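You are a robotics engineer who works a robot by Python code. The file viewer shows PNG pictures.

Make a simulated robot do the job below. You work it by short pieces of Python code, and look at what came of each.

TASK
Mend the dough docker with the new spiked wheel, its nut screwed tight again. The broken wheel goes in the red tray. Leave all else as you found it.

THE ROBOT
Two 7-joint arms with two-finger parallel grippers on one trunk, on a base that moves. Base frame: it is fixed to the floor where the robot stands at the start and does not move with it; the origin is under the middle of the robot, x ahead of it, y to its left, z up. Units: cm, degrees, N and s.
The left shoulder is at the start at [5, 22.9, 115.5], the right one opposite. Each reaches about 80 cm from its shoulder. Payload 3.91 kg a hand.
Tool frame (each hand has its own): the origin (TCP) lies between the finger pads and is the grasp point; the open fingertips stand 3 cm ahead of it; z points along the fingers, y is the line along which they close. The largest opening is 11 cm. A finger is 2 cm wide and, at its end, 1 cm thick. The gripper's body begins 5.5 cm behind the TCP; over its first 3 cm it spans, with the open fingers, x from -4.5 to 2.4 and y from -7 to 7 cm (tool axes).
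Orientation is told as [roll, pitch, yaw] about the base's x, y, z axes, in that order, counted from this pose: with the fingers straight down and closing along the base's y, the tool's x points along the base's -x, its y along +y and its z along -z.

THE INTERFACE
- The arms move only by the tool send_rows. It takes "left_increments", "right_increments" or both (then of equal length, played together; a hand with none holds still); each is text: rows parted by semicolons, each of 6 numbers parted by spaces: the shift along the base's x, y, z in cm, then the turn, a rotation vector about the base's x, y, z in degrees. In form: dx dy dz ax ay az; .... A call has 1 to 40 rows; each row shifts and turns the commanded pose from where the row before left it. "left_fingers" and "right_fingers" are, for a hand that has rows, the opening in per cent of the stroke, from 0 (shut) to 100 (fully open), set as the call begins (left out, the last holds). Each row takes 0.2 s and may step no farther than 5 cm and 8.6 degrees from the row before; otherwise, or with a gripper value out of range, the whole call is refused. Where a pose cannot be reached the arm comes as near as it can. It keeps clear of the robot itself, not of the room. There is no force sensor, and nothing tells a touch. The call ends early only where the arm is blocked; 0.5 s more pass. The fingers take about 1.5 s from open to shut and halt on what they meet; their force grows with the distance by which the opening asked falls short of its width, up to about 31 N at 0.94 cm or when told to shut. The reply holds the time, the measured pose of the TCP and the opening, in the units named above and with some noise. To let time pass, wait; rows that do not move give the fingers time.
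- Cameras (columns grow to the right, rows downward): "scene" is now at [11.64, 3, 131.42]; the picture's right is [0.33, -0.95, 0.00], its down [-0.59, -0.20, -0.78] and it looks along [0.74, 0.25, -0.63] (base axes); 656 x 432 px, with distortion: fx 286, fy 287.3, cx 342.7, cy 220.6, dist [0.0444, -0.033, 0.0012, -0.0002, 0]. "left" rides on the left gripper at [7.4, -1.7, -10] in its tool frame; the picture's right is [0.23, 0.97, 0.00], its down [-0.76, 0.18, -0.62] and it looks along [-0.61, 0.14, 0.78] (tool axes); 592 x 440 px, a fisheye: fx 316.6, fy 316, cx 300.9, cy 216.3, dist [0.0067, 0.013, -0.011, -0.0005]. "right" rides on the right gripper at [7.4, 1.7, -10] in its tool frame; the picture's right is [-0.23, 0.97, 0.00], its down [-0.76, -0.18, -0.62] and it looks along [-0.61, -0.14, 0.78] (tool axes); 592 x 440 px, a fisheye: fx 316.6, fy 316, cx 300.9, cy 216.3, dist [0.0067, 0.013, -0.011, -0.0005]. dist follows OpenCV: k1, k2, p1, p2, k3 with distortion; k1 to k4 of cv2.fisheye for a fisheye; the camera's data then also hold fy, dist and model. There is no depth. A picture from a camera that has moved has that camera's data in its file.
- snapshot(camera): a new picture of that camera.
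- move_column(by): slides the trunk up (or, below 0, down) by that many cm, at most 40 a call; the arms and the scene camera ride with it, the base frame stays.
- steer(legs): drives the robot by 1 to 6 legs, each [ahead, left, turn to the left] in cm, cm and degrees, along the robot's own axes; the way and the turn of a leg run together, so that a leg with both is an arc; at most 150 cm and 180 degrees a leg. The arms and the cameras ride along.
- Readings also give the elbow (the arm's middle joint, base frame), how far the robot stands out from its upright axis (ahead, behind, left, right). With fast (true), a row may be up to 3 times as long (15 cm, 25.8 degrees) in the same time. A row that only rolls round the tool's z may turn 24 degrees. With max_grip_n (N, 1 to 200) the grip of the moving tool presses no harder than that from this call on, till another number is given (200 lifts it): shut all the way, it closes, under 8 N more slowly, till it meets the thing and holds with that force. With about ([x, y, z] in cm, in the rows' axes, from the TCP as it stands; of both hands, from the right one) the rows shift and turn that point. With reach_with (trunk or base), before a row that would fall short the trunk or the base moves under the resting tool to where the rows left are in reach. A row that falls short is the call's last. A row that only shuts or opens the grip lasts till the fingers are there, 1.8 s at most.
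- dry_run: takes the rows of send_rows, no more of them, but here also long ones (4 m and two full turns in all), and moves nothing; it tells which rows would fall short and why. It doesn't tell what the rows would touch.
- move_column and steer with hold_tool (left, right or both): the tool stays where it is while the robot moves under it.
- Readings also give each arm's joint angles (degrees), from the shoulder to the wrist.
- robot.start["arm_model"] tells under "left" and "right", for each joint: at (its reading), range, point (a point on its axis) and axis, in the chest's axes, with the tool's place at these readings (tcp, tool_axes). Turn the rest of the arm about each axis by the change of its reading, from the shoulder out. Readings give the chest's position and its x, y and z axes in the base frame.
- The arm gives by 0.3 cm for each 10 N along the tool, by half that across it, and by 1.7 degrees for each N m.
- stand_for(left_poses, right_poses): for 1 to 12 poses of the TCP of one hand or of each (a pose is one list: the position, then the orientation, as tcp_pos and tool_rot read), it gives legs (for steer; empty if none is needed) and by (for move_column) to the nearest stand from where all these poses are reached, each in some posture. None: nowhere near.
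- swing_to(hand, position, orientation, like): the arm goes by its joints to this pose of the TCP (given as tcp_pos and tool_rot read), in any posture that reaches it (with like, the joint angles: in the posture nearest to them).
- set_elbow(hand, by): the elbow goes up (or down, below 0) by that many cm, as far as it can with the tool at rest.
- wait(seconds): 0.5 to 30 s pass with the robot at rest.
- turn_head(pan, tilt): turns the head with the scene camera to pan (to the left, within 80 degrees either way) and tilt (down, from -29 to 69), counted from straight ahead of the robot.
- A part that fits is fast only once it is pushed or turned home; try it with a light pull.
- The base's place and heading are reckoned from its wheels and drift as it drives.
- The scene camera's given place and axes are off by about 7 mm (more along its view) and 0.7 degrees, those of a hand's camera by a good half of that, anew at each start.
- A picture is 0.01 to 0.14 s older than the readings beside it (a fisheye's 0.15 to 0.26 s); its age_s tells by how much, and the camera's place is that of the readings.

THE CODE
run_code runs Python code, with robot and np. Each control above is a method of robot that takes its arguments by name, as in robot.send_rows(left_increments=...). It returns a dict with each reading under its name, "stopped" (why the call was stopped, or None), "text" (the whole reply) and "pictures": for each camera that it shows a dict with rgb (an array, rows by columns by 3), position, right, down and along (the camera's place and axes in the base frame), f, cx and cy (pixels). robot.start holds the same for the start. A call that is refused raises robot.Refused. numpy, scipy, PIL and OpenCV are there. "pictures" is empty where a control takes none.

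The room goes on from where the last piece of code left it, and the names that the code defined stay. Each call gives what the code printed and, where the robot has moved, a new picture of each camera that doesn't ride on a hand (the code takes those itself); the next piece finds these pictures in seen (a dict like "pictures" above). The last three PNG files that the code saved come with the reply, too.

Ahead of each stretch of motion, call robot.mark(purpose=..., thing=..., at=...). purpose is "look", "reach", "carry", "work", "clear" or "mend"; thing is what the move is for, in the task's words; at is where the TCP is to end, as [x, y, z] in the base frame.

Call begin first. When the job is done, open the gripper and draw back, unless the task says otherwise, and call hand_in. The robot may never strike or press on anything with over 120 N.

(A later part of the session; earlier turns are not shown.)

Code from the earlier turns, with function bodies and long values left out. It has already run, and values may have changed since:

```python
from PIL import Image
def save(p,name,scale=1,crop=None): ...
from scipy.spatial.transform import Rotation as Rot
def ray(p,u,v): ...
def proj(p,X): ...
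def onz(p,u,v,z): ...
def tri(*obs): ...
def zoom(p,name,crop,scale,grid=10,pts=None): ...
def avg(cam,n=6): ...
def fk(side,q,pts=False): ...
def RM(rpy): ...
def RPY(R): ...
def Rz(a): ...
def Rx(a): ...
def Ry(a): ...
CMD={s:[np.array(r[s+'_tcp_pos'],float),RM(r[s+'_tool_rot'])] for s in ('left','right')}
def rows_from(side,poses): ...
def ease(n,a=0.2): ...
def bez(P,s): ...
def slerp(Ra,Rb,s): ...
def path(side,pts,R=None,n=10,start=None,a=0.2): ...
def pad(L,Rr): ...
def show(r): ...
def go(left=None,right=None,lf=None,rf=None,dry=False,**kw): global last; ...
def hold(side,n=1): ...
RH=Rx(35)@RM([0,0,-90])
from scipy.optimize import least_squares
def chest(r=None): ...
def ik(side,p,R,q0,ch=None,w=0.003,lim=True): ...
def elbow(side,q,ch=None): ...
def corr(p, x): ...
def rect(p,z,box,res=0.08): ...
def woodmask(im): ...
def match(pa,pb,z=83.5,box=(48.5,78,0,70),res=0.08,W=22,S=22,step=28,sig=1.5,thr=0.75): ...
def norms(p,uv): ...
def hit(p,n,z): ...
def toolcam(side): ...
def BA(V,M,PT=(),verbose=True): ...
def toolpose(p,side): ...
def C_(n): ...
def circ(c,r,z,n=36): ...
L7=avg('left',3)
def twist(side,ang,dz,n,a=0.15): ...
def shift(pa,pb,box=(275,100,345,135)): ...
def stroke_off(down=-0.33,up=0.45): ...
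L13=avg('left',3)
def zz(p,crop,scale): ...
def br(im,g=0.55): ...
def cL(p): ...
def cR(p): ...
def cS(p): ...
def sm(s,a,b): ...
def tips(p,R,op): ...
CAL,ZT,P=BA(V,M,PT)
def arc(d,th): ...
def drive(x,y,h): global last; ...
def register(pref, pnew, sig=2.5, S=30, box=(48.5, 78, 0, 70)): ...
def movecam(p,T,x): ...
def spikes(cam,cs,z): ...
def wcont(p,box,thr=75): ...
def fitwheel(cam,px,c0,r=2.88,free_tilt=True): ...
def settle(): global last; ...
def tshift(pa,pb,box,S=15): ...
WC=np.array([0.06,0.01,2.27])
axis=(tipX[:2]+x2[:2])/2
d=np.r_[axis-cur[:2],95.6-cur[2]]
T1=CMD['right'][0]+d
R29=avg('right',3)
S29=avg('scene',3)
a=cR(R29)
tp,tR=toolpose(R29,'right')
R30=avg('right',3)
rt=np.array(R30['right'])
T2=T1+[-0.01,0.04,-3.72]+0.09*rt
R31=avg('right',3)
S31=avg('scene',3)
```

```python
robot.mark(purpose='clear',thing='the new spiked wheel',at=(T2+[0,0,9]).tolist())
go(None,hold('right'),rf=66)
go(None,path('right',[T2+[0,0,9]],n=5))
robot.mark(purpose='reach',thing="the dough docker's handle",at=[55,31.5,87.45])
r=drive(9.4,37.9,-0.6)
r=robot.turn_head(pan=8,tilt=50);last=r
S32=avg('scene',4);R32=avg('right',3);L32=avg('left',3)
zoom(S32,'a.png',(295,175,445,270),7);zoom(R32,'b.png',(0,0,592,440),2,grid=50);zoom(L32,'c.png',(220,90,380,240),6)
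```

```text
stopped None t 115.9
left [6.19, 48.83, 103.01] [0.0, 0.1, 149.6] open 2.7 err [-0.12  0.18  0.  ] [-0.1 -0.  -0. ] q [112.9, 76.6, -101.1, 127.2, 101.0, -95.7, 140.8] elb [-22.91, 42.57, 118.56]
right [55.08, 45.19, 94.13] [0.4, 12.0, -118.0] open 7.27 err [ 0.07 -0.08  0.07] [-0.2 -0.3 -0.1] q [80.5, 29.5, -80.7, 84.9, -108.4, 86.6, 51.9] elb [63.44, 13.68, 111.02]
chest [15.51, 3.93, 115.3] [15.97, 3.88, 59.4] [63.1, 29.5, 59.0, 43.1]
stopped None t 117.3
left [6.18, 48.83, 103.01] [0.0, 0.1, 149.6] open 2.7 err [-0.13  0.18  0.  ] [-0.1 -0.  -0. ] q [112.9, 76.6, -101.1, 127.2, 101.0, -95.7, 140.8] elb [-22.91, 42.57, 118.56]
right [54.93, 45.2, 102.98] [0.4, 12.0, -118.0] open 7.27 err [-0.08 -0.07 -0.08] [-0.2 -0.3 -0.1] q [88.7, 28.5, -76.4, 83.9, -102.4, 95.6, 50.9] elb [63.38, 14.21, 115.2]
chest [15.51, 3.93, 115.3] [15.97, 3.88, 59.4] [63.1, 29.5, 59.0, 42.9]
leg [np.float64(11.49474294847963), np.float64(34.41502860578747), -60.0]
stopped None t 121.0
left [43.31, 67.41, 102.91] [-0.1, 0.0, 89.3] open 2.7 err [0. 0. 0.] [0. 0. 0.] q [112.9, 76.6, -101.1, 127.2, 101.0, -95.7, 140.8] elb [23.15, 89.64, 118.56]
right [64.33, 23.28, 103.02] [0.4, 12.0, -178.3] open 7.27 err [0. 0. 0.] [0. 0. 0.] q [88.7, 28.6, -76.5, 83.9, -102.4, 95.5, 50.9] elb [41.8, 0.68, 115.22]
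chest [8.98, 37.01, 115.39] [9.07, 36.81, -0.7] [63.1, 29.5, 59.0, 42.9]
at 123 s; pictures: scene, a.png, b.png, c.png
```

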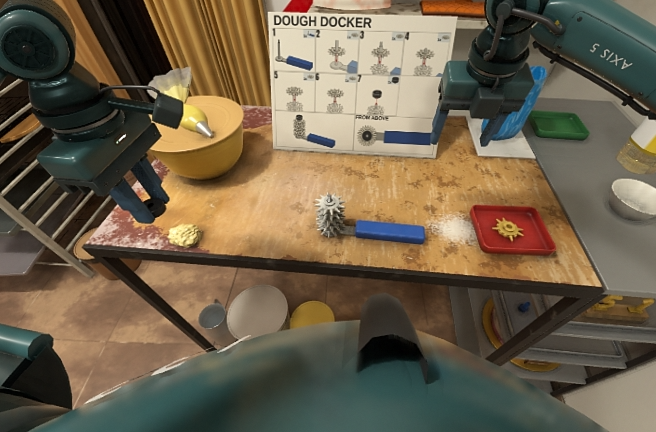

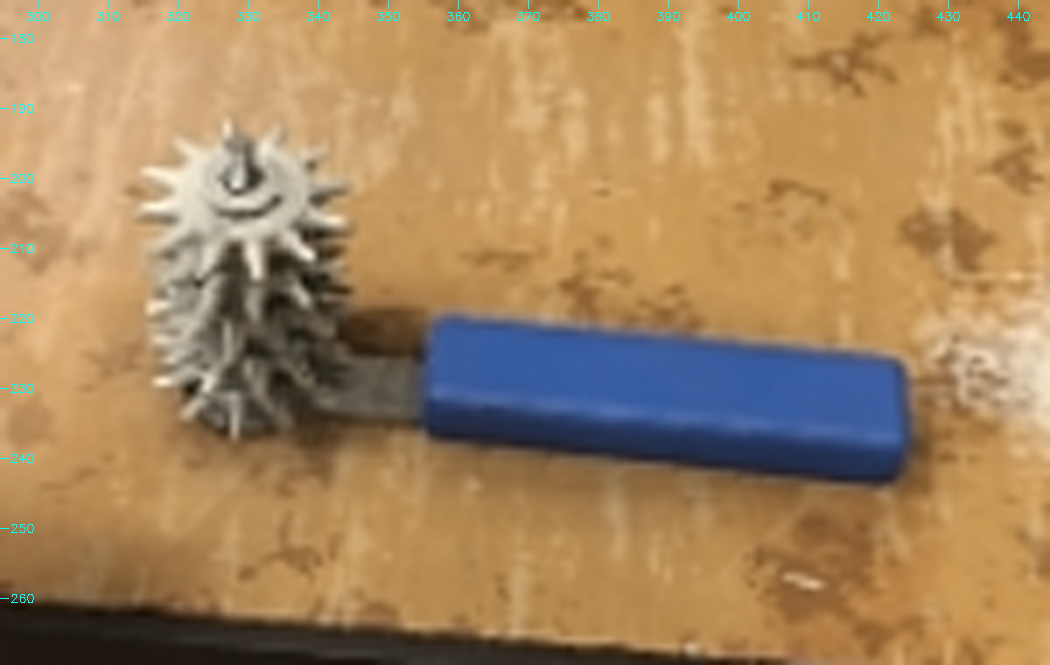

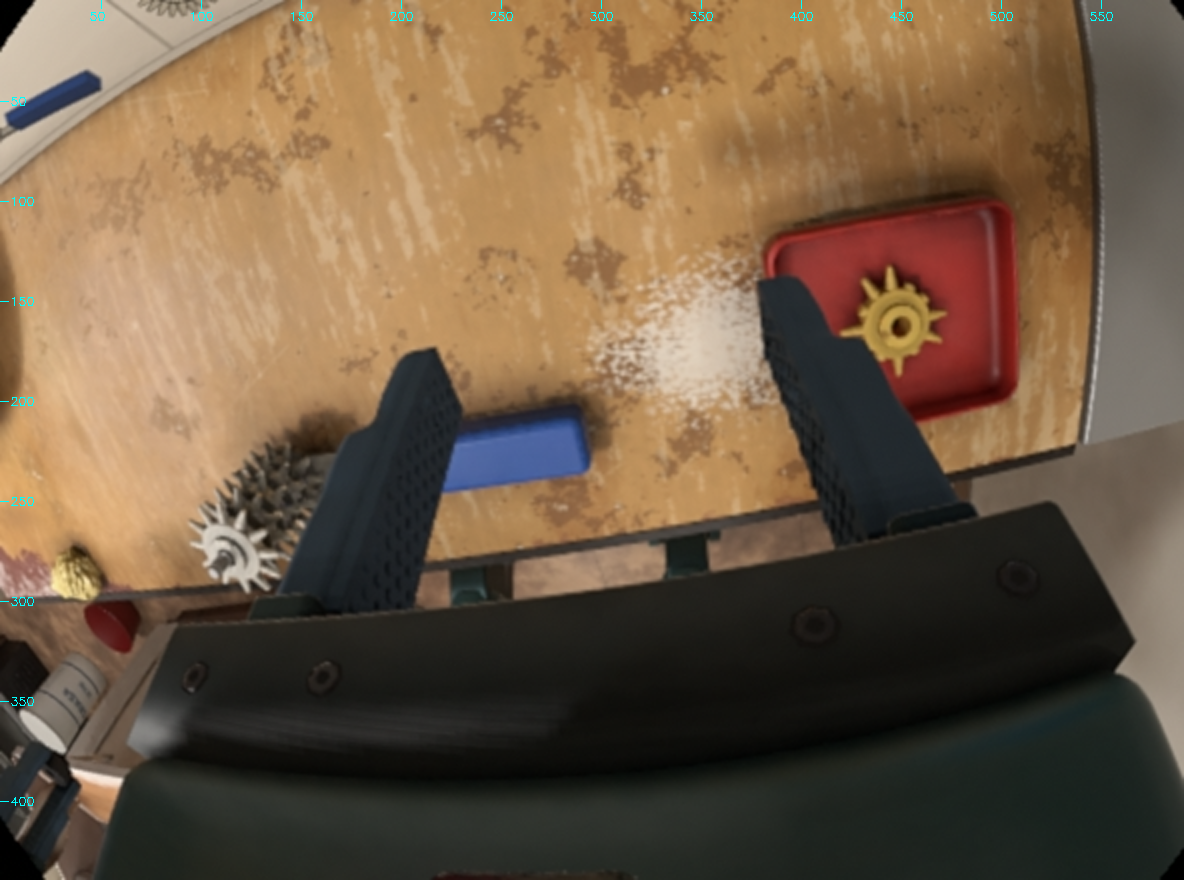

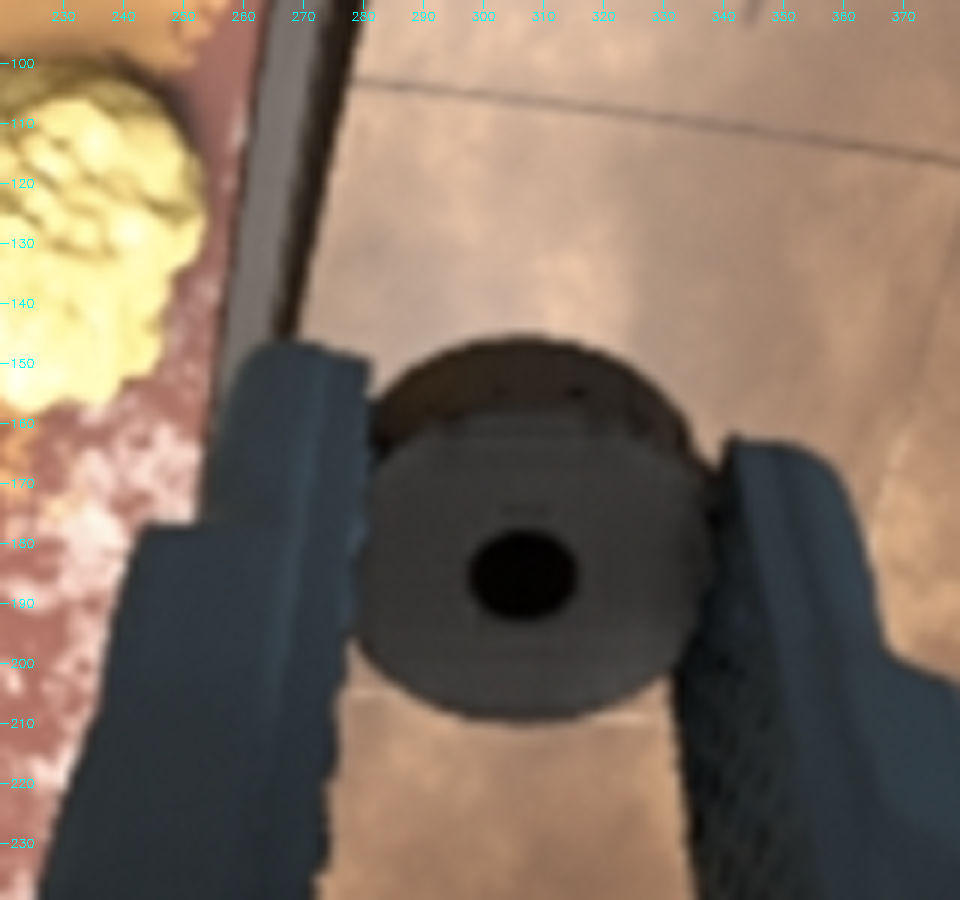

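```python
T32,x32=register(P['S2'],cS(S32));T32r,x32r=register(P['R2'],cR(R32),sig=1.5)
print('tip',tri((cS(S32),328.7,195),(cR(R32),108,282)),T32([54.97,45.2,93.9]),T32r([54.97,45.2,93.9]))
for s in ('left','right'):
    t,R=toolpose({'left':L32,'right':R32}[s],s);print(s,t.round(2),RPY(R).round(2),last[s+'_tcp_pos'],CMD[s][0])
    CMD[s][0]=(t+np.array(last[s+'_tcp_pos'])+CMD[s][0])/3
yaw=(x32[2]+x32r[2])/2
HG2=(T32([55.0,31.5,87.45])+T32r([55.0,31.5,87.45]))/2;RH2=Rz(yaw)@RH
AX2=(T32([54.97,45.2,93.9])+T32r([54.97,45.2,93.9]))/2;print(HG2,AX2,yaw)
pr=path('right',[[59,23,101],HG2-11*RH2[:,2],HG2-5*RH2[:,2]],RH2,n=16)
pl=path('left',[[51,56,104],[AX2[0],AX2[1],102.3]],RM([0,0,90]),n=16)
r=go(pl,pr,dry=True)
if 'every row' in r['text']:
    go(pl,pr,rf=60);settle()
    R33=avg('right',3);L33=avg('left',4);S33=avg('scene',3)
    zoom(R33,'a.png',(190,0,440,260),4);zoom(L33,'b.png',(230,40,380,220),6)
```

```text
n 302 map [ 0.22 -0.24 -0.34] med res 0.012
n 171 map [ 0.19 -0.31 -0.25] med res 0.033
tip (array([55.52430072, 44.90390697, 93.48991645]), [0.15, 0.15]) [55.27752562 44.96236789 93.9       ] [55.22161681 44.8879994  93.9       ]
left [ 43.26  67.5  103.06] [-0.06 -0.02 89.27] [43.32, 67.49, 102.86] [ 43.31  67.41 102.91]
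right [ 64.27  23.31 103.07] [   0.4    12.06 -178.16] [64.5, 23.33, 103.08] [ 64.33  23.28 103.02]
[55.20951889 31.22521357 87.45      ] [55.24957122 44.92518365 93.9       ] -0.29297069930925823
every row is in reach
stopped None t 126.4
left [55.32, 44.82, 102.39] [0.1, 0.0, 89.8] open 2.7 err [ 0.07 -0.11  0.09] [ 0.   0.1 -0.2] q [105.4, 26.8, -99.2, 94.9, 103.5, -86.8, 157.2] elb [41.94, 71.71, 122.43]
right [55.13, 28.27, 91.55] [-0.1, 35.0, -90.1] open 6.63 err [-0.06 -0.09  0.  ] [0.  0.1 0.3] q [64.9, 42.0, -71.3, 99.5, -85.9, 66.6, -40.7] elb [35.55, -5.44, 105.73]
chest [8.89, 37.19, 115.28] [9.07, 36.84, -0.7] [52.1, 29.5, 41.4, 49.2]
at 127 s; pictures: scene, a.png, b.png
```

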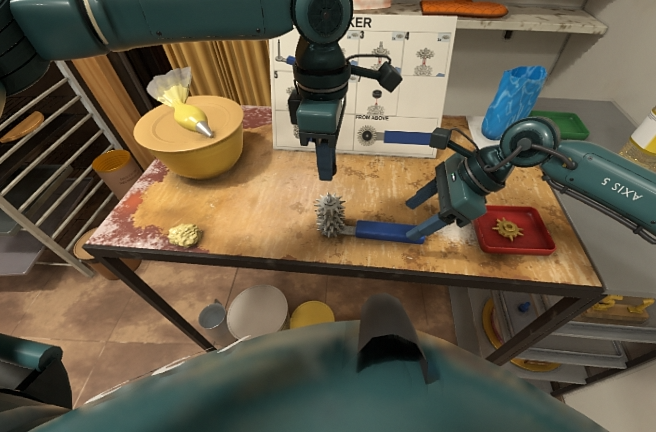

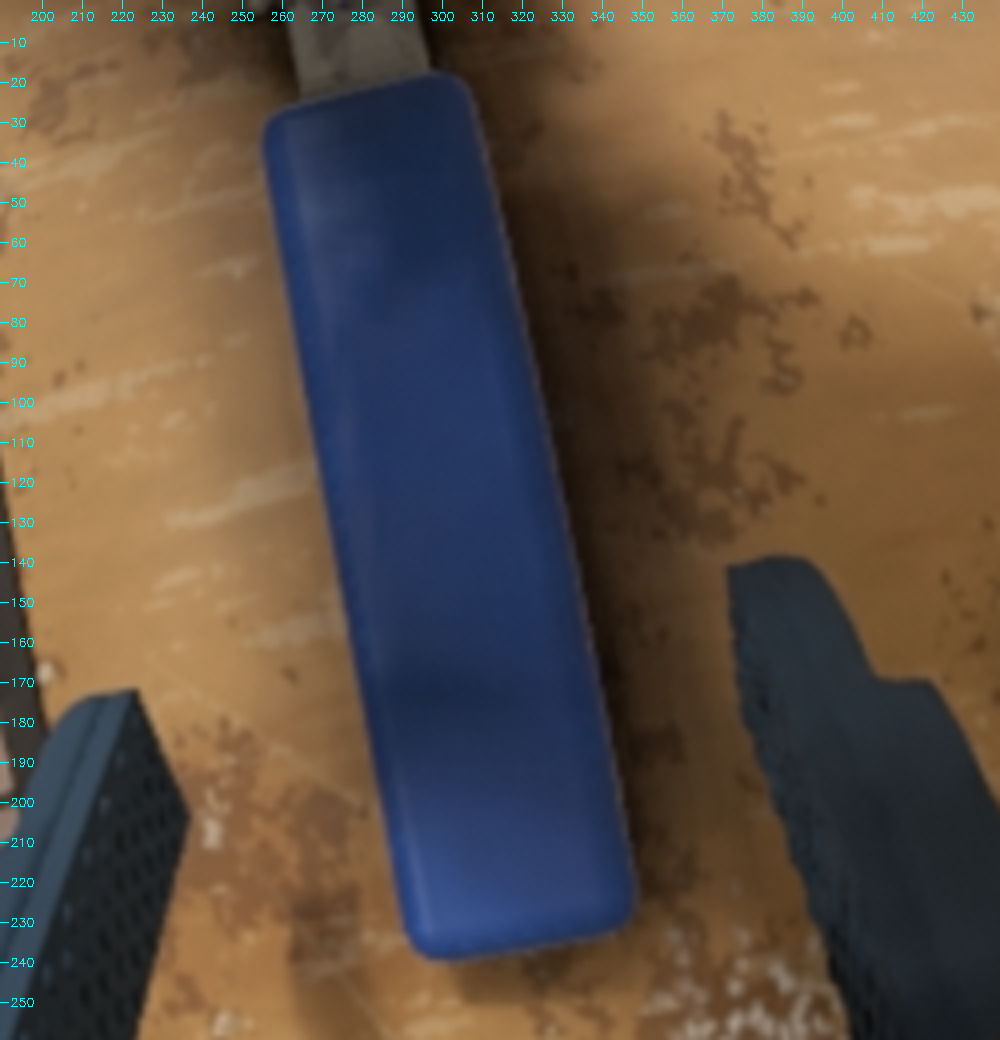

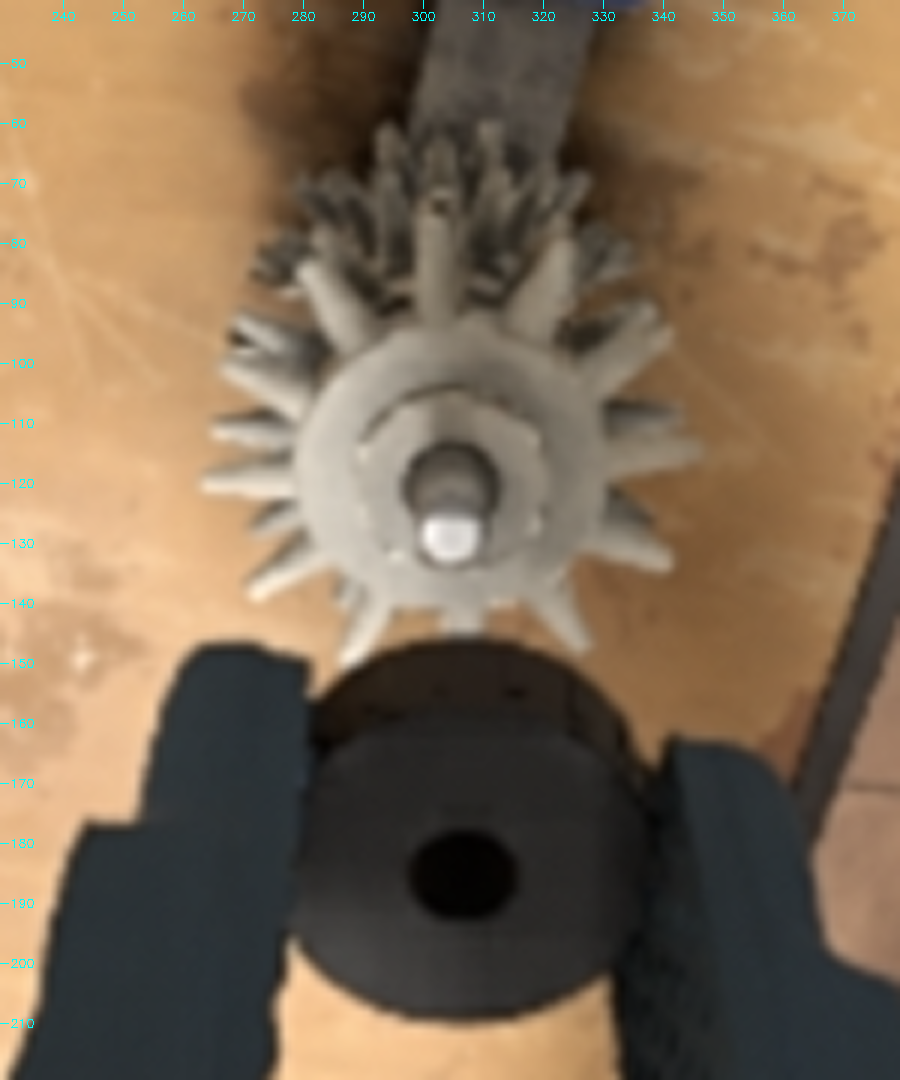

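```python
a=cR(R33)
e=[onz(a,u,v,85.7) for u,v in [(255.3,38),(290,226),(308.5,29),(348.3,218)]];print(np.round(e,2),toolpose(R33,'right')[0],CMD['right'][0])
mid0=(e[0]+e[2])/2;mid1=(e[1]+e[3])/2;dirv=(mid0-mid1)/np.linalg.norm(mid0-mid1);hy=np.degrees(np.arctan2(dirv[1],dirv[0]))-90
hx=mid1[0]+dirv[0]*(33-mid1[1]);print('handle x',hx,'yaw',hy)
HG2=np.array([hx+0.02,31.25,87.45]);RH2=Rz(hy)@RH
go(None,path('right',[HG2],RH2,n=5))
robot.mark(purpose='work',thing="hold the dough docker's handle",at=HG2.tolist())
go(None,hold('right'),rf=0,max_grip_n=200)
settle();L34=avg('left',4);S34=avg('scene',3)
print(tshift(L33,L34,(275,95,335,138)))
zoom(L34,'b.png',(265,95,345,215),9,grid=5);zoom(S34,'c.png',(305,160,360,248),12,grid=5)
```

```text
[[53.68 39.4  85.7 ]
 [53.68 27.43 85.7 ]
 [57.04 39.12 85.7 ]
 [57.05 27.29 85.7 ]] [55.21861989 28.31883242 91.73488894] [55.1948546  28.35736888 91.54576022]
handle x 55.3622776151242 yaw 0.02041782233992251
stopped None t 128.3
left [55.31, 44.84, 102.4] [0.1, 0.0, 89.8] open 2.7 err [ 0.06 -0.09  0.1 ] [ 0.   0.1 -0.2] q [105.4, 26.8, -99.2, 94.9, 103.5, -86.8, 157.2] elb [42.12, 71.96, 122.61]
right [55.31, 31.22, 87.5] [-0.2, 35.0, -90.1] open 6.63 err [-0.07 -0.03  0.05] [ 0.   0.2 -0. ] q [61.8, 36.8, -74.0, 95.7, -90.5, 62.5, -40.3] elb [36.5, -3.16, 103.73]
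chest [8.88, 37.18, 115.28] [9.07, 36.84, -0.7] [52.2, 29.5, 41.4, 46.8]
stopped None t 129.2
left [55.31, 44.85, 102.39] [0.1, 0.0, 89.8] open 2.7 err [ 0.06 -0.08  0.09] [ 0.   0.1 -0.2] q [105.4, 26.8, -99.2, 94.9, 103.5, -86.8, 157.2] elb [42.12, 71.96, 122.61]
right [55.32, 31.23, 87.51] [-0.1, 35.0, -90.1] open 3.37 err [-0.06 -0.02  0.06] [ 0.   0.1 -0.1] q [61.8, 36.8, -74.0, 95.7, -90.5, 62.5, -40.3] elb [36.5, -3.16, 103.73]
chest [8.89, 37.19, 115.28] [9.07, 36.84, -0.7] [52.2, 29.5, 41.4, 46.8]
(array([-0.07884527, -0.21855564]), np.float32(0.98807424))
at 130 s; pictures: scene, b.png, c.png
```

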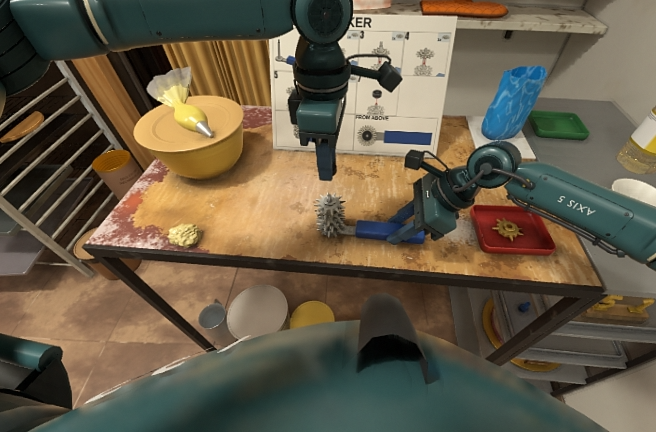

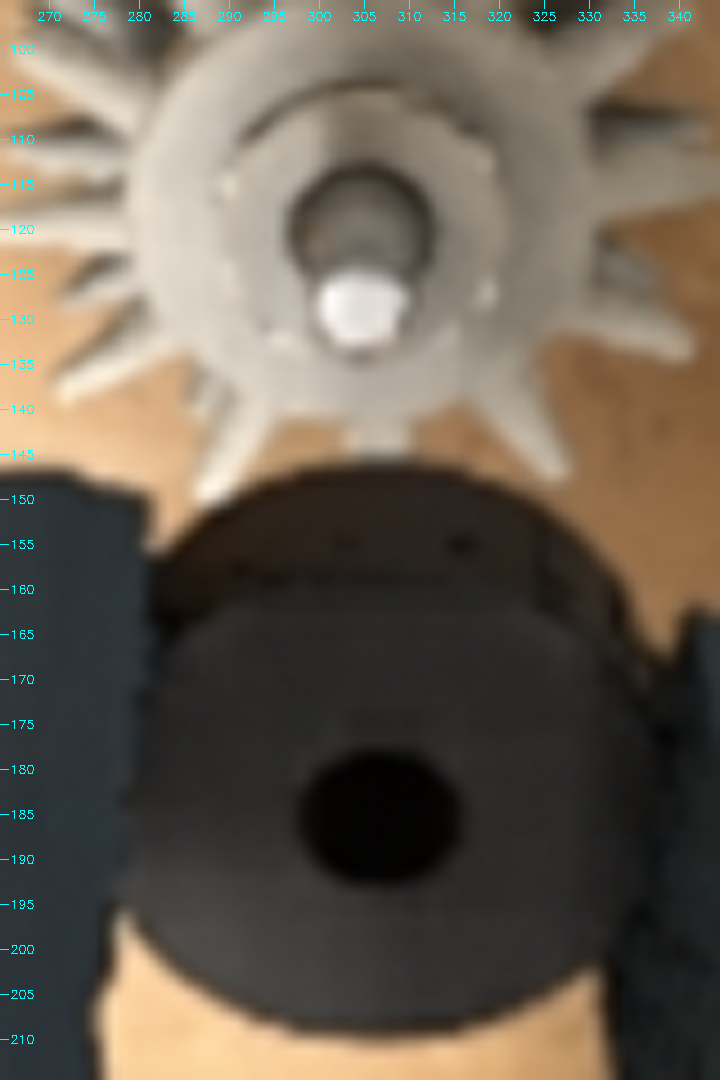

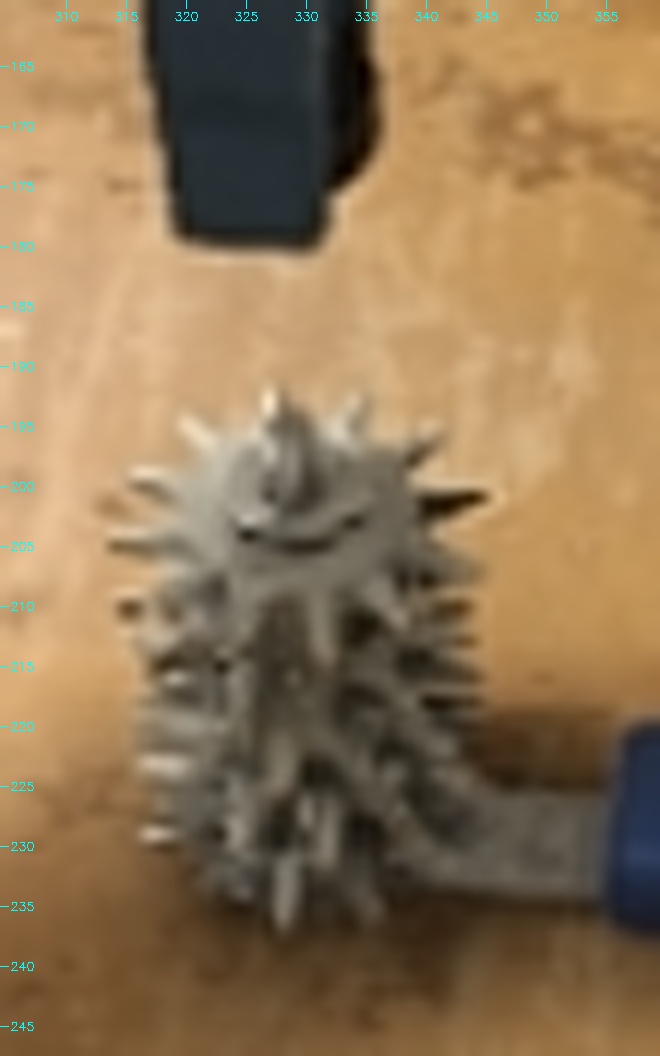

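```python
a=cL(L34);tp,tR=toolpose(L34,'left');print(tp,RPY(tR),CMD['left'][0])
for zt_ in (93.8,93.95): print('tip',onz(a,304.7,128.7,zt_))
print('hub bore',onz(a,304.6,120,92.75))
for dz in (1.75,1.85,1.95): print('nut bore',dz,onz(a,306.6,185.4,tp[2]-dz),'dia',np.linalg.norm(onz(a,297.8,185.4,tp[2]-dz)-onz(a,315.6,185.4,tp[2]-dz)))
# reference: the same quantities while the nut was on the axle
b=cL(L13);t13,_=toolpose(L13,'left')
def edgez(cam,uv,c,r,z0):
    s=least_squares(lambda z:np.linalg.norm(onz(cam,*uv,z[0])[:2]-c)-r,[z0]);return s.x[0]
nb=onz(a,306.6,185.4,tp[2]-1.85)
print('nut far top edge z',edgez(a,(306.6,209.7),nb[:2],1.46,tp[2]-1.85)-tp[2],'near bottom',edgez(a,(306.6,146),nb[:2],1.46,tp[2]-3)-tp[2])
```

```text
[ 55.28656378  44.91996717 102.35056047] [ 0.14459116  0.02913387 89.83119595] [ 55.24957122  44.92518365 102.3       ]
tip [55.30695049 45.03364984 93.8       ]
tip [55.32275806 44.97302231 93.95      ]
hub bore [55.34783554 44.84399589 92.75      ]
nut bore 1.75 [ 55.30598155  44.94783698 100.60056047] dia 0.800958360649779
nut bore 1.85 [ 55.28944811  45.01050057 100.50056047] dia 0.8076494715788366
nut bore 1.95 [ 55.27291467  45.07316416 100.40056047] dia 0.8143405825078927
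nut far top edge z -1.9421058645140619 near bottom -2.9371929247511304
at 130 s; pictures: none, as the robot has not moved
```

```python
N0=np.array([CMD['left'][0][0]+0.02,CMD['left'][0][1],96.7])
robot.mark(purpose='carry',thing='the nut onto the axle',at=N0.tolist())
go(path('left',[N0+[0,0,1],N0+[0,0,0.5],N0],n=8))
settle();show(last);L35=avg('left',3);S35=avg('scene',3)
zoom(L35,'b.png',(220,90,380,240),6);zoom(S35,'c.png',(300,165,365,243),13,grid=5)
```

```text
stopped None t 131.5
left [55.3, 44.89, 96.85] [0.0, 0.0, 89.8] open 2.7 err [ 0.03 -0.04  0.15] [-0.  -0.  -0.2] q [100.5, 26.7, -102.9, 96.2, 98.5, -81.0, 158.3] elb [42.54, 71.87, 120.46]
right [55.3, 31.25, 87.51] [0.0, 35.0, -89.9] open 3.37 err [-0.08  0.    0.06] [0.  0.  0.1] q [61.7, 36.7, -74.1, 95.5, -90.4, 62.5, -40.7] elb [36.49, -2.87, 103.54]
chest [9.02, 37.24, 115.48] [9.07, 36.84, -0.7] [52.2, 29.5, 41.5, 46.7]
stopped None t 132.0
left [55.3, 44.89, 96.85] [0.0, 0.0, 89.8] open 2.7 err [ 0.03 -0.04  0.15] [-0.  -0.  -0.2] q [100.5, 26.7, -102.9, 96.2, 98.5, -81.0, 158.3] elb [42.54, 71.87, 120.46]
right [55.3, 31.25, 87.51] [0.0, 35.0, -89.9] open 3.37 err [-0.08  0.    0.06] [0.  0.  0.1] q [61.7, 36.7, -74.1, 95.5, -90.5, 62.5, -40.6] elb [36.49, -2.87, 103.54]
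chest [9.02, 37.24, 115.47] [9.07, 36.84, -0.7] [52.2, 29.5, 41.5, 46.7]
at 132 s; pictures: scene, b.png, c.png
```

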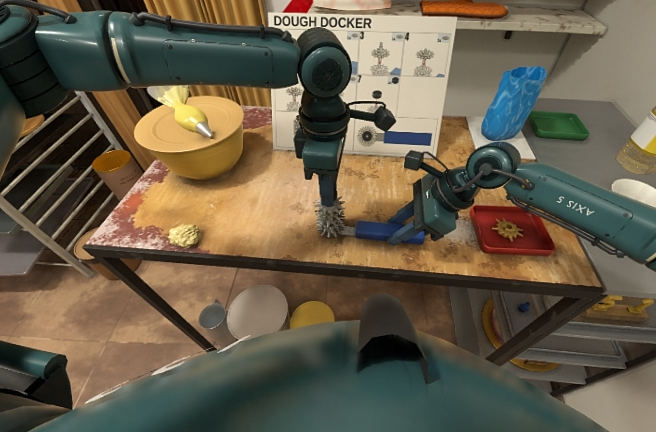

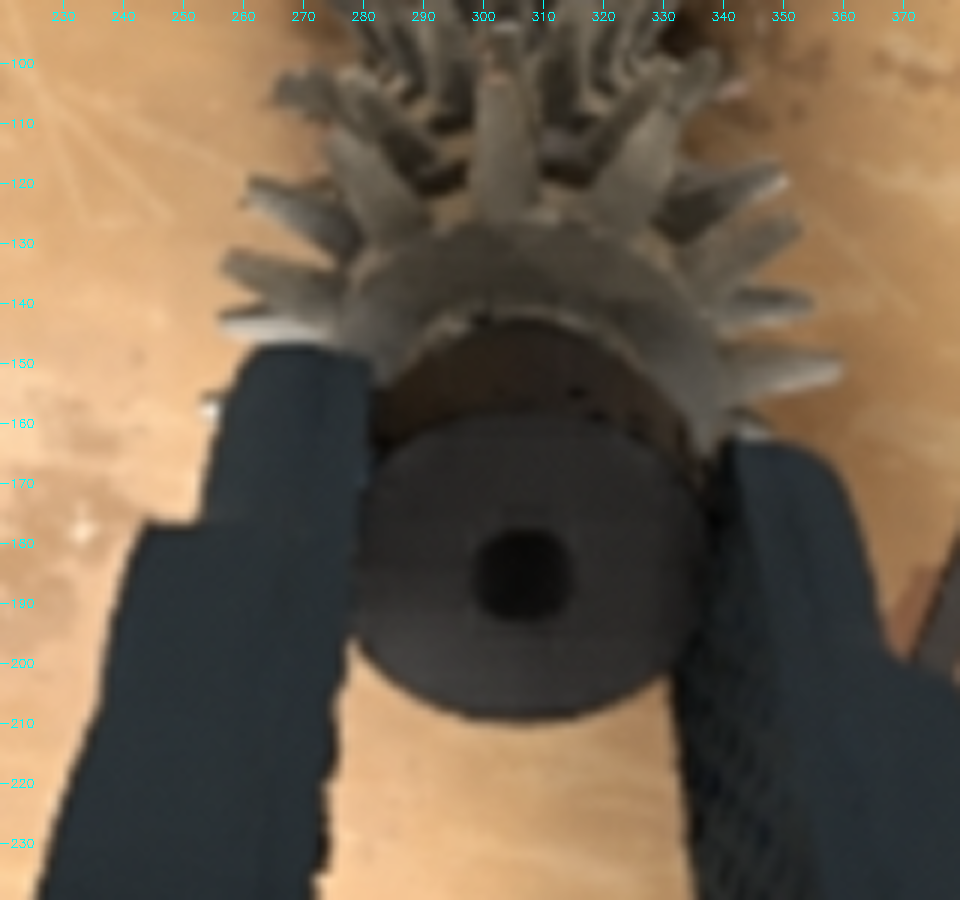

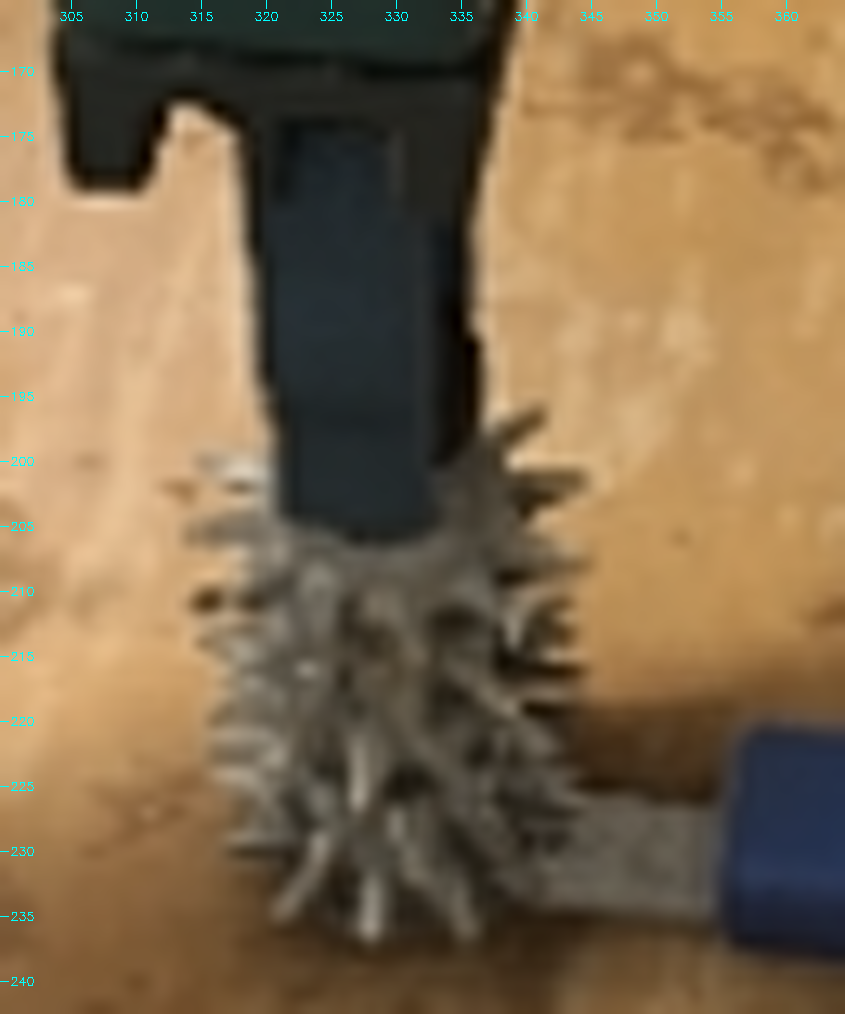

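```python
robot.mark(purpose='work',thing='screw the nut tight',at=[N0[0],N0[1],96.3])
go(twist('left',-318,-0.17,22))
settle();L36=avg('left',3)
go(twist('left',0,0.55,2))
settle();show(last);L37=avg('left',3)
print(tshift(L36,L37,(280,105,335,138),10))
Image.fromarray(br(np.hstack([zz(p,(245,90,365,220),5) for p in (L36,L37)]),0.7)).save('a.png')
```

```text
stopped None t 136.7
left [55.21, 44.98, 96.7] [0.0, 0.1, 132.2] open 2.7 err [-0.06  0.05  0.17] [-0.1 -0.1  0.2] q [93.4, 27.6, -94.3, 96.3, 92.6, -87.0, -158.6] elb [42.64, 72.04, 117.24]
right [55.27, 31.22, 87.51] [0.2, 35.1, -89.8] open 3.37 err [-0.11 -0.03  0.06] [ 0.1 -0.2  0.1] q [62.4, 36.9, -75.3, 95.5, -89.9, 61.6, -40.8] elb [36.75, -2.82, 104.05]
chest [8.82, 37.24, 115.53] [9.07, 36.84, -0.7] [55.0, 29.5, 41.5, 46.8]
stopped None t 138.0
left [55.3, 44.87, 96.92] [-0.3, -0.2, 132.1] open 2.7 err [ 0.03 -0.06 -0.16] [ 0.3 -0.1  0.1] q [93.7, 27.5, -94.1, 96.3, 92.7, -87.5, -158.6] elb [43.04, 72.28, 117.03]
right [55.32, 31.43, 87.59] [0.1, 35.4, -89.7] open 3.37 err [-0.06  0.18  0.14] [ 0.4 -0.1  0.2] q [62.3, 36.9, -75.1, 95.5, -89.5, 61.4, -41.2] elb [36.56, -3.37, 104.12]
chest [8.86, 37.24, 115.51] [9.07, 36.84, -0.7] [55.0, 29.5, 41.4, 46.8]
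stopped None t 138.5
left [55.33, 44.84, 96.92] [-0.3, -0.1, 132.0] open 2.7 err [ 0.06 -0.09 -0.16] [ 0.3 -0.2 -0. ] q [93.7, 27.4, -94.1, 96.2, 92.8, -87.5, -158.6] elb [42.67, 72.21, 117.09]
right [55.33, 31.39, 87.6] [0.1, 35.3, -89.7] open 3.37 err [-0.05  0.14  0.15] [ 0.3 -0.1  0.2] q [62.3, 37.0, -75.0, 95.5, -89.5, 61.5, -41.2] elb [36.56, -3.37, 104.12]
chest [8.86, 37.25, 115.52] [9.07, 36.84, -0.7] [55.1, 29.5, 41.4, 46.8]
(array([-0.0281169 , -0.00481633]), np.float32(0.9400799))
at 138 s; pictures: scene, a.png
```

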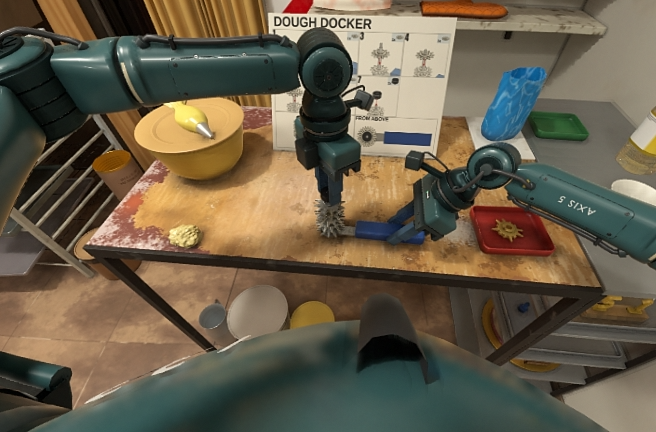

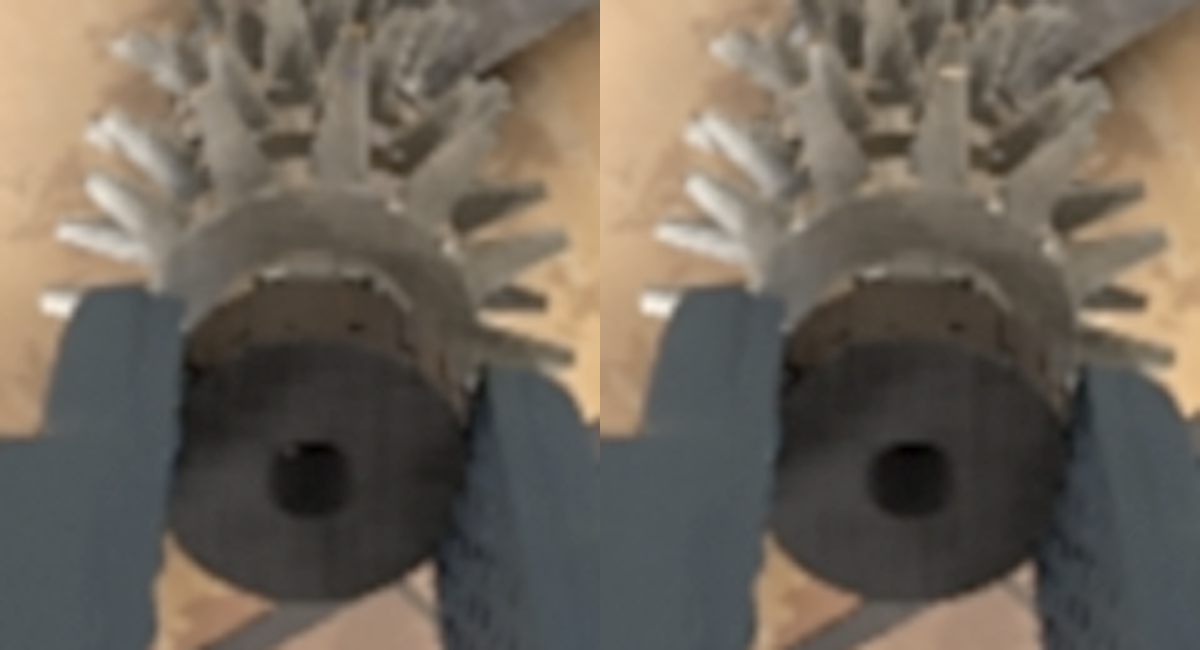

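```python
import io,contextlib
def yawerr(r,s): return Rot.from_matrix(RM(r[s+'_tool_rot'])@CMD[s][1].T).as_rotvec(degrees=True)[2]
def rewind(dz=0,ang=320):
    with contextlib.redirect_stdout(io.StringIO()):
        steps=([lambda:go(twist('left',0,dz,1))] if dz else [])+[lambda:go(hold('left'),lf=40),lambda:go(twist('left',ang,0,17)),lambda:go(hold('left'),lf=0)]
        for a in steps:
            r=a();assert not r['stopped'],r['text']
    print('regrip',r['left_tcp_pos'],r['left_opening'],'j7',r['left_joint angles'][6])
total=318
for k in range(3):
    rewind(-0.42 if k==0 else 0,319 if k==0 else 320)
    go(twist('left',-320,-0.115,19));total+=320
    print('total',total,'yaw lag',yawerr(last,'left').round(2),yawerr(last,'right').round(2))
    if yawerr(last,'left')>0.8: break
settle();L38=avg('left',3)
Image.fromarray(br(np.hstack([zz(p,(245,90,365,220),5) for p in (L7,L38)]),0.7)).save('a.png')
```

```text
regrip [55.37, 44.96, 96.73] 2.71 j7 159.8
stopped None t 148.5
left [55.34, 44.91, 96.57] [0.0, 0.0, 131.0] open 2.71 err [ 0.07 -0.02  0.02] [ 0. -0. -0.] q [93.8, 27.6, -94.1, 96.1, 93.2, -87.3, -159.9] elb [42.59, 72.46, 116.78]
right [55.25, 31.31, 87.36] [-0.1, 35.0, -89.9] open 3.37 err [-0.13  0.06 -0.09] [-0.   0.1  0.1] q [62.9, 37.0, -75.0, 95.8, -89.6, 62.1, -40.4] elb [36.86, -3.07, 103.46]
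chest [8.87, 37.19, 114.99] [9.07, 36.84, -0.7] [55.0, 29.5, 41.5, 46.8]
total 638 yaw lag -0.0 0.14
regrip [55.31, 44.89, 96.52] 2.8 j7 159.7
stopped None t 157.7
left [55.2, 44.95, 96.37] [0.0, 0.1, 130.9] open 2.8 err [-0.07  0.02 -0.06] [-0.1 -0.1 -0.1] q [93.9, 27.7, -94.7, 96.3, 93.1, -86.7, -159.9] elb [42.56, 72.43, 117.19]
right [55.25, 31.32, 87.37] [0.0, 34.9, -90.0] open 3.37 err [-0.13  0.07 -0.08] [-0.1 -0.  -0. ] q [62.8, 37.0, -75.1, 95.8, -89.7, 62.0, -40.5] elb [36.47, -3.4, 103.52]
chest [8.9, 37.25, 115.23] [9.07, 36.84, -0.7] [55.0, 29.5, 41.5, 46.8]
total 958 yaw lag -0.1 -0.02
regrip [55.2, 44.92, 96.38] 2.85 j7 159.9
stopped None t 167.3
left [55.29, 44.77, 96.32] [0.0, 0.0, 131.2] open 2.83 err [ 0.02 -0.16  0.  ] [ 0.  -0.   0.2] q [93.7, 27.6, -94.5, 96.3, 92.9, -86.8, -159.5] elb [42.7, 72.34, 116.68]
right [55.23, 31.31, 87.36] [0.0, 34.9, -89.8] open 3.37 err [-0.15  0.06 -0.09] [-0.1 -0.   0.2] q [62.8, 37.0, -75.1, 95.8, -89.6, 62.1, -40.6] elb [36.62, -3.1, 103.91]
chest [8.98, 37.27, 115.12] [9.07, 36.84, -0.7] [55.0, 29.5, 41.5, 46.8]
total 1278 yaw lag 0.2 0.18
at 168 s; pictures: scene, a.png
```

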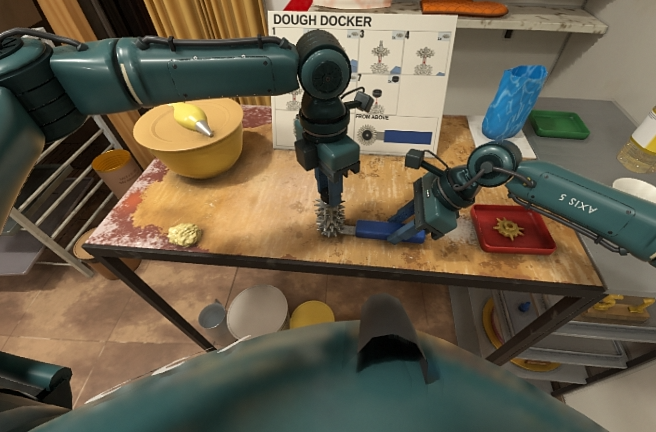

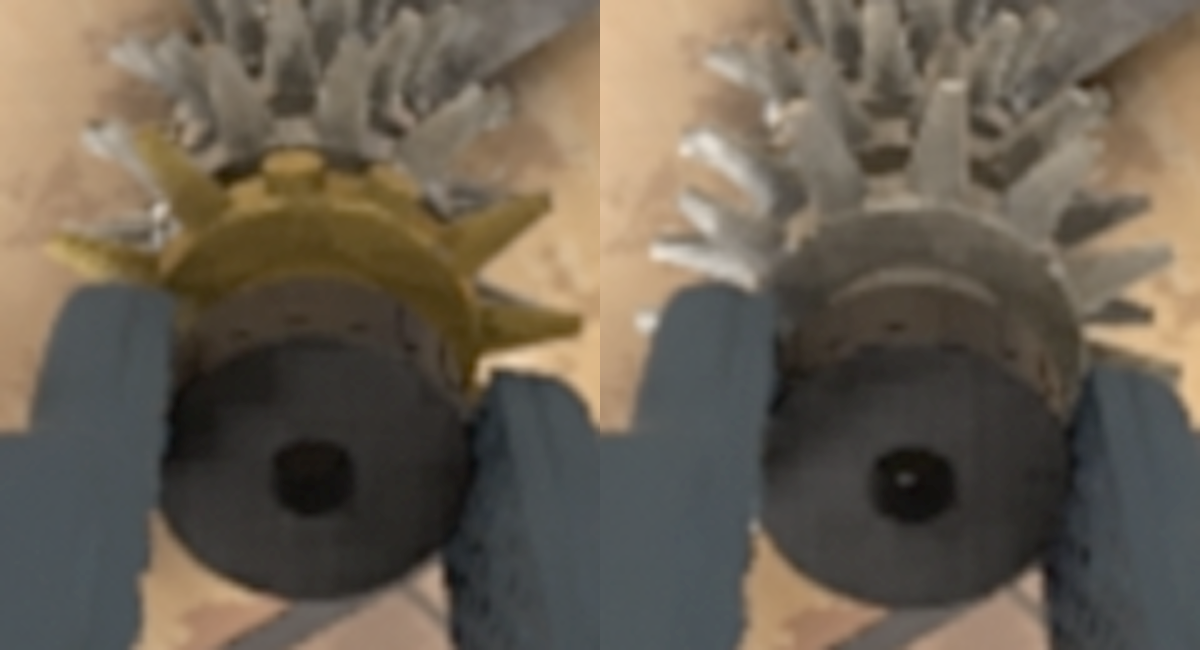

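```python
rewind(0,320)
def rep(tag): print(tag,'L',round(yawerr(last,'left'),2),last['left_tcp_pos'],'j7',last['left_joint angles'][6],'| R',round(yawerr(last,'right'),2),last['right_tcp_pos'],last['right_tool_rot'],last['left_opening'])
done=0;log=[]
for ang in (100,50,40,40,40,50):
    with contextlib.redirect_stdout(io.StringIO()): r=go(twist('left',-ang,-0.125*ang/360,max(4,int(ang/12))))
    done+=ang;total+=ang;rep(total);log.append(avg('left',1))
    if r['stopped'] or yawerr(last,'left')>0.6: print(r['stopped']);break
settle();rep('settled');L39=avg('left',3);S39=avg('scene',3)
Image.fromarray(br(np.hstack([zz(p,(245,90,365,220),5) for p in (log[0],L39)]),0.7)).save('a.png')
```

```text
regrip [55.29, 44.94, 96.21] 2.89 j7 159.9
1378 L 0.1 [55.28, 44.97, 96.17] j7 60.1 | R 0.04 [55.25, 31.31, 87.36] [-0.1, 35.0, -90.0] 2.89
1428 L 0.4 [55.12, 44.95, 96.2] j7 10.9 | R 0.44 [55.35, 31.22, 87.47] [-0.1, 35.1, -89.6] 2.89
1468 L 1.3 [55.23, 45.04, 96.17] j7 -28.5 | R -0.29 [55.36, 31.23, 87.47] [0.3, 34.9, -90.1] 2.78
None
settled L 1.3 [55.3, 44.93, 96.24] j7 -28.2 | R -0.05 [55.35, 31.23, 87.47] [0.4, 35.1, -89.8] 2.78
at 179 s; pictures: scene, a.png
```

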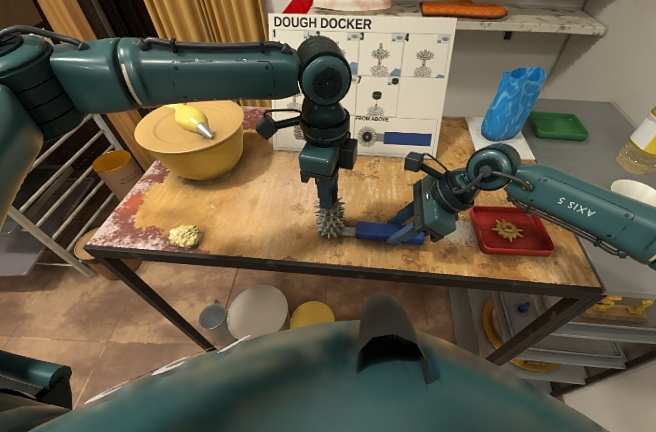

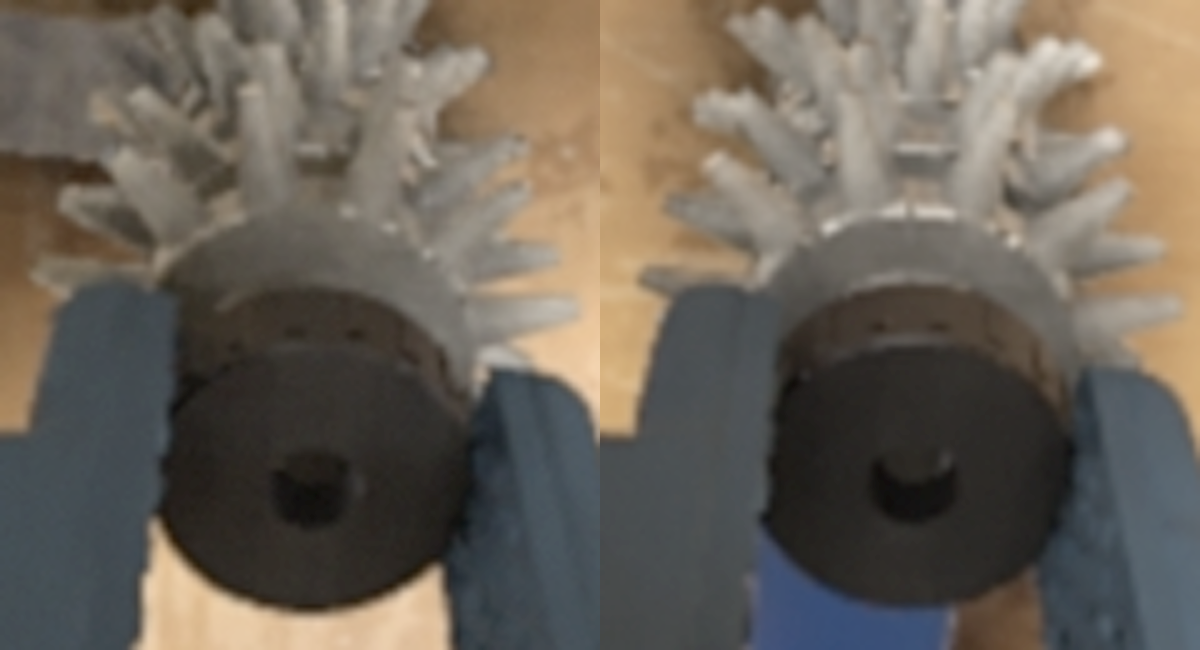

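```python
go(twist('left',-16,0,3));settle();rep('after');L40=avg('left',3)
Image.fromarray(br(np.hstack([zz(p,(265,130,350,215),7) for p in (L39,L40)]),0.5)).save('a.png')
```

```text
stopped None t 179.6
left [55.27, 44.88, 96.26] [0.3, 0.0, -114.3] open 2.91 err [ 0.   -0.05  0.01] [-0.1 -0.3  0.7] q [93.7, 27.7, -95.5, 96.7, 92.5, -85.7, -44.7] elb [42.73, 72.05, 117.03]
right [55.37, 31.24, 87.47] [0.3, 34.9, -89.8] open 3.37 err [-0.01 -0.01  0.02] [-0.1 -0.2  0. ] q [62.4, 37.0, -75.3, 95.7, -90.2, 61.3, -40.6] elb [36.59, -3.15, 103.86]
chest [9.04, 37.24, 115.68] [9.07, 36.84, -0.7] [52.2, 29.5, 41.6, 46.8]
after L 0.7 [55.26, 44.88, 96.26] j7 -44.7 | R 0.11 [55.38, 31.24, 87.47] [0.3, 34.9, -89.7] 2.9
at 180 s; pictures: scene, a.png
```

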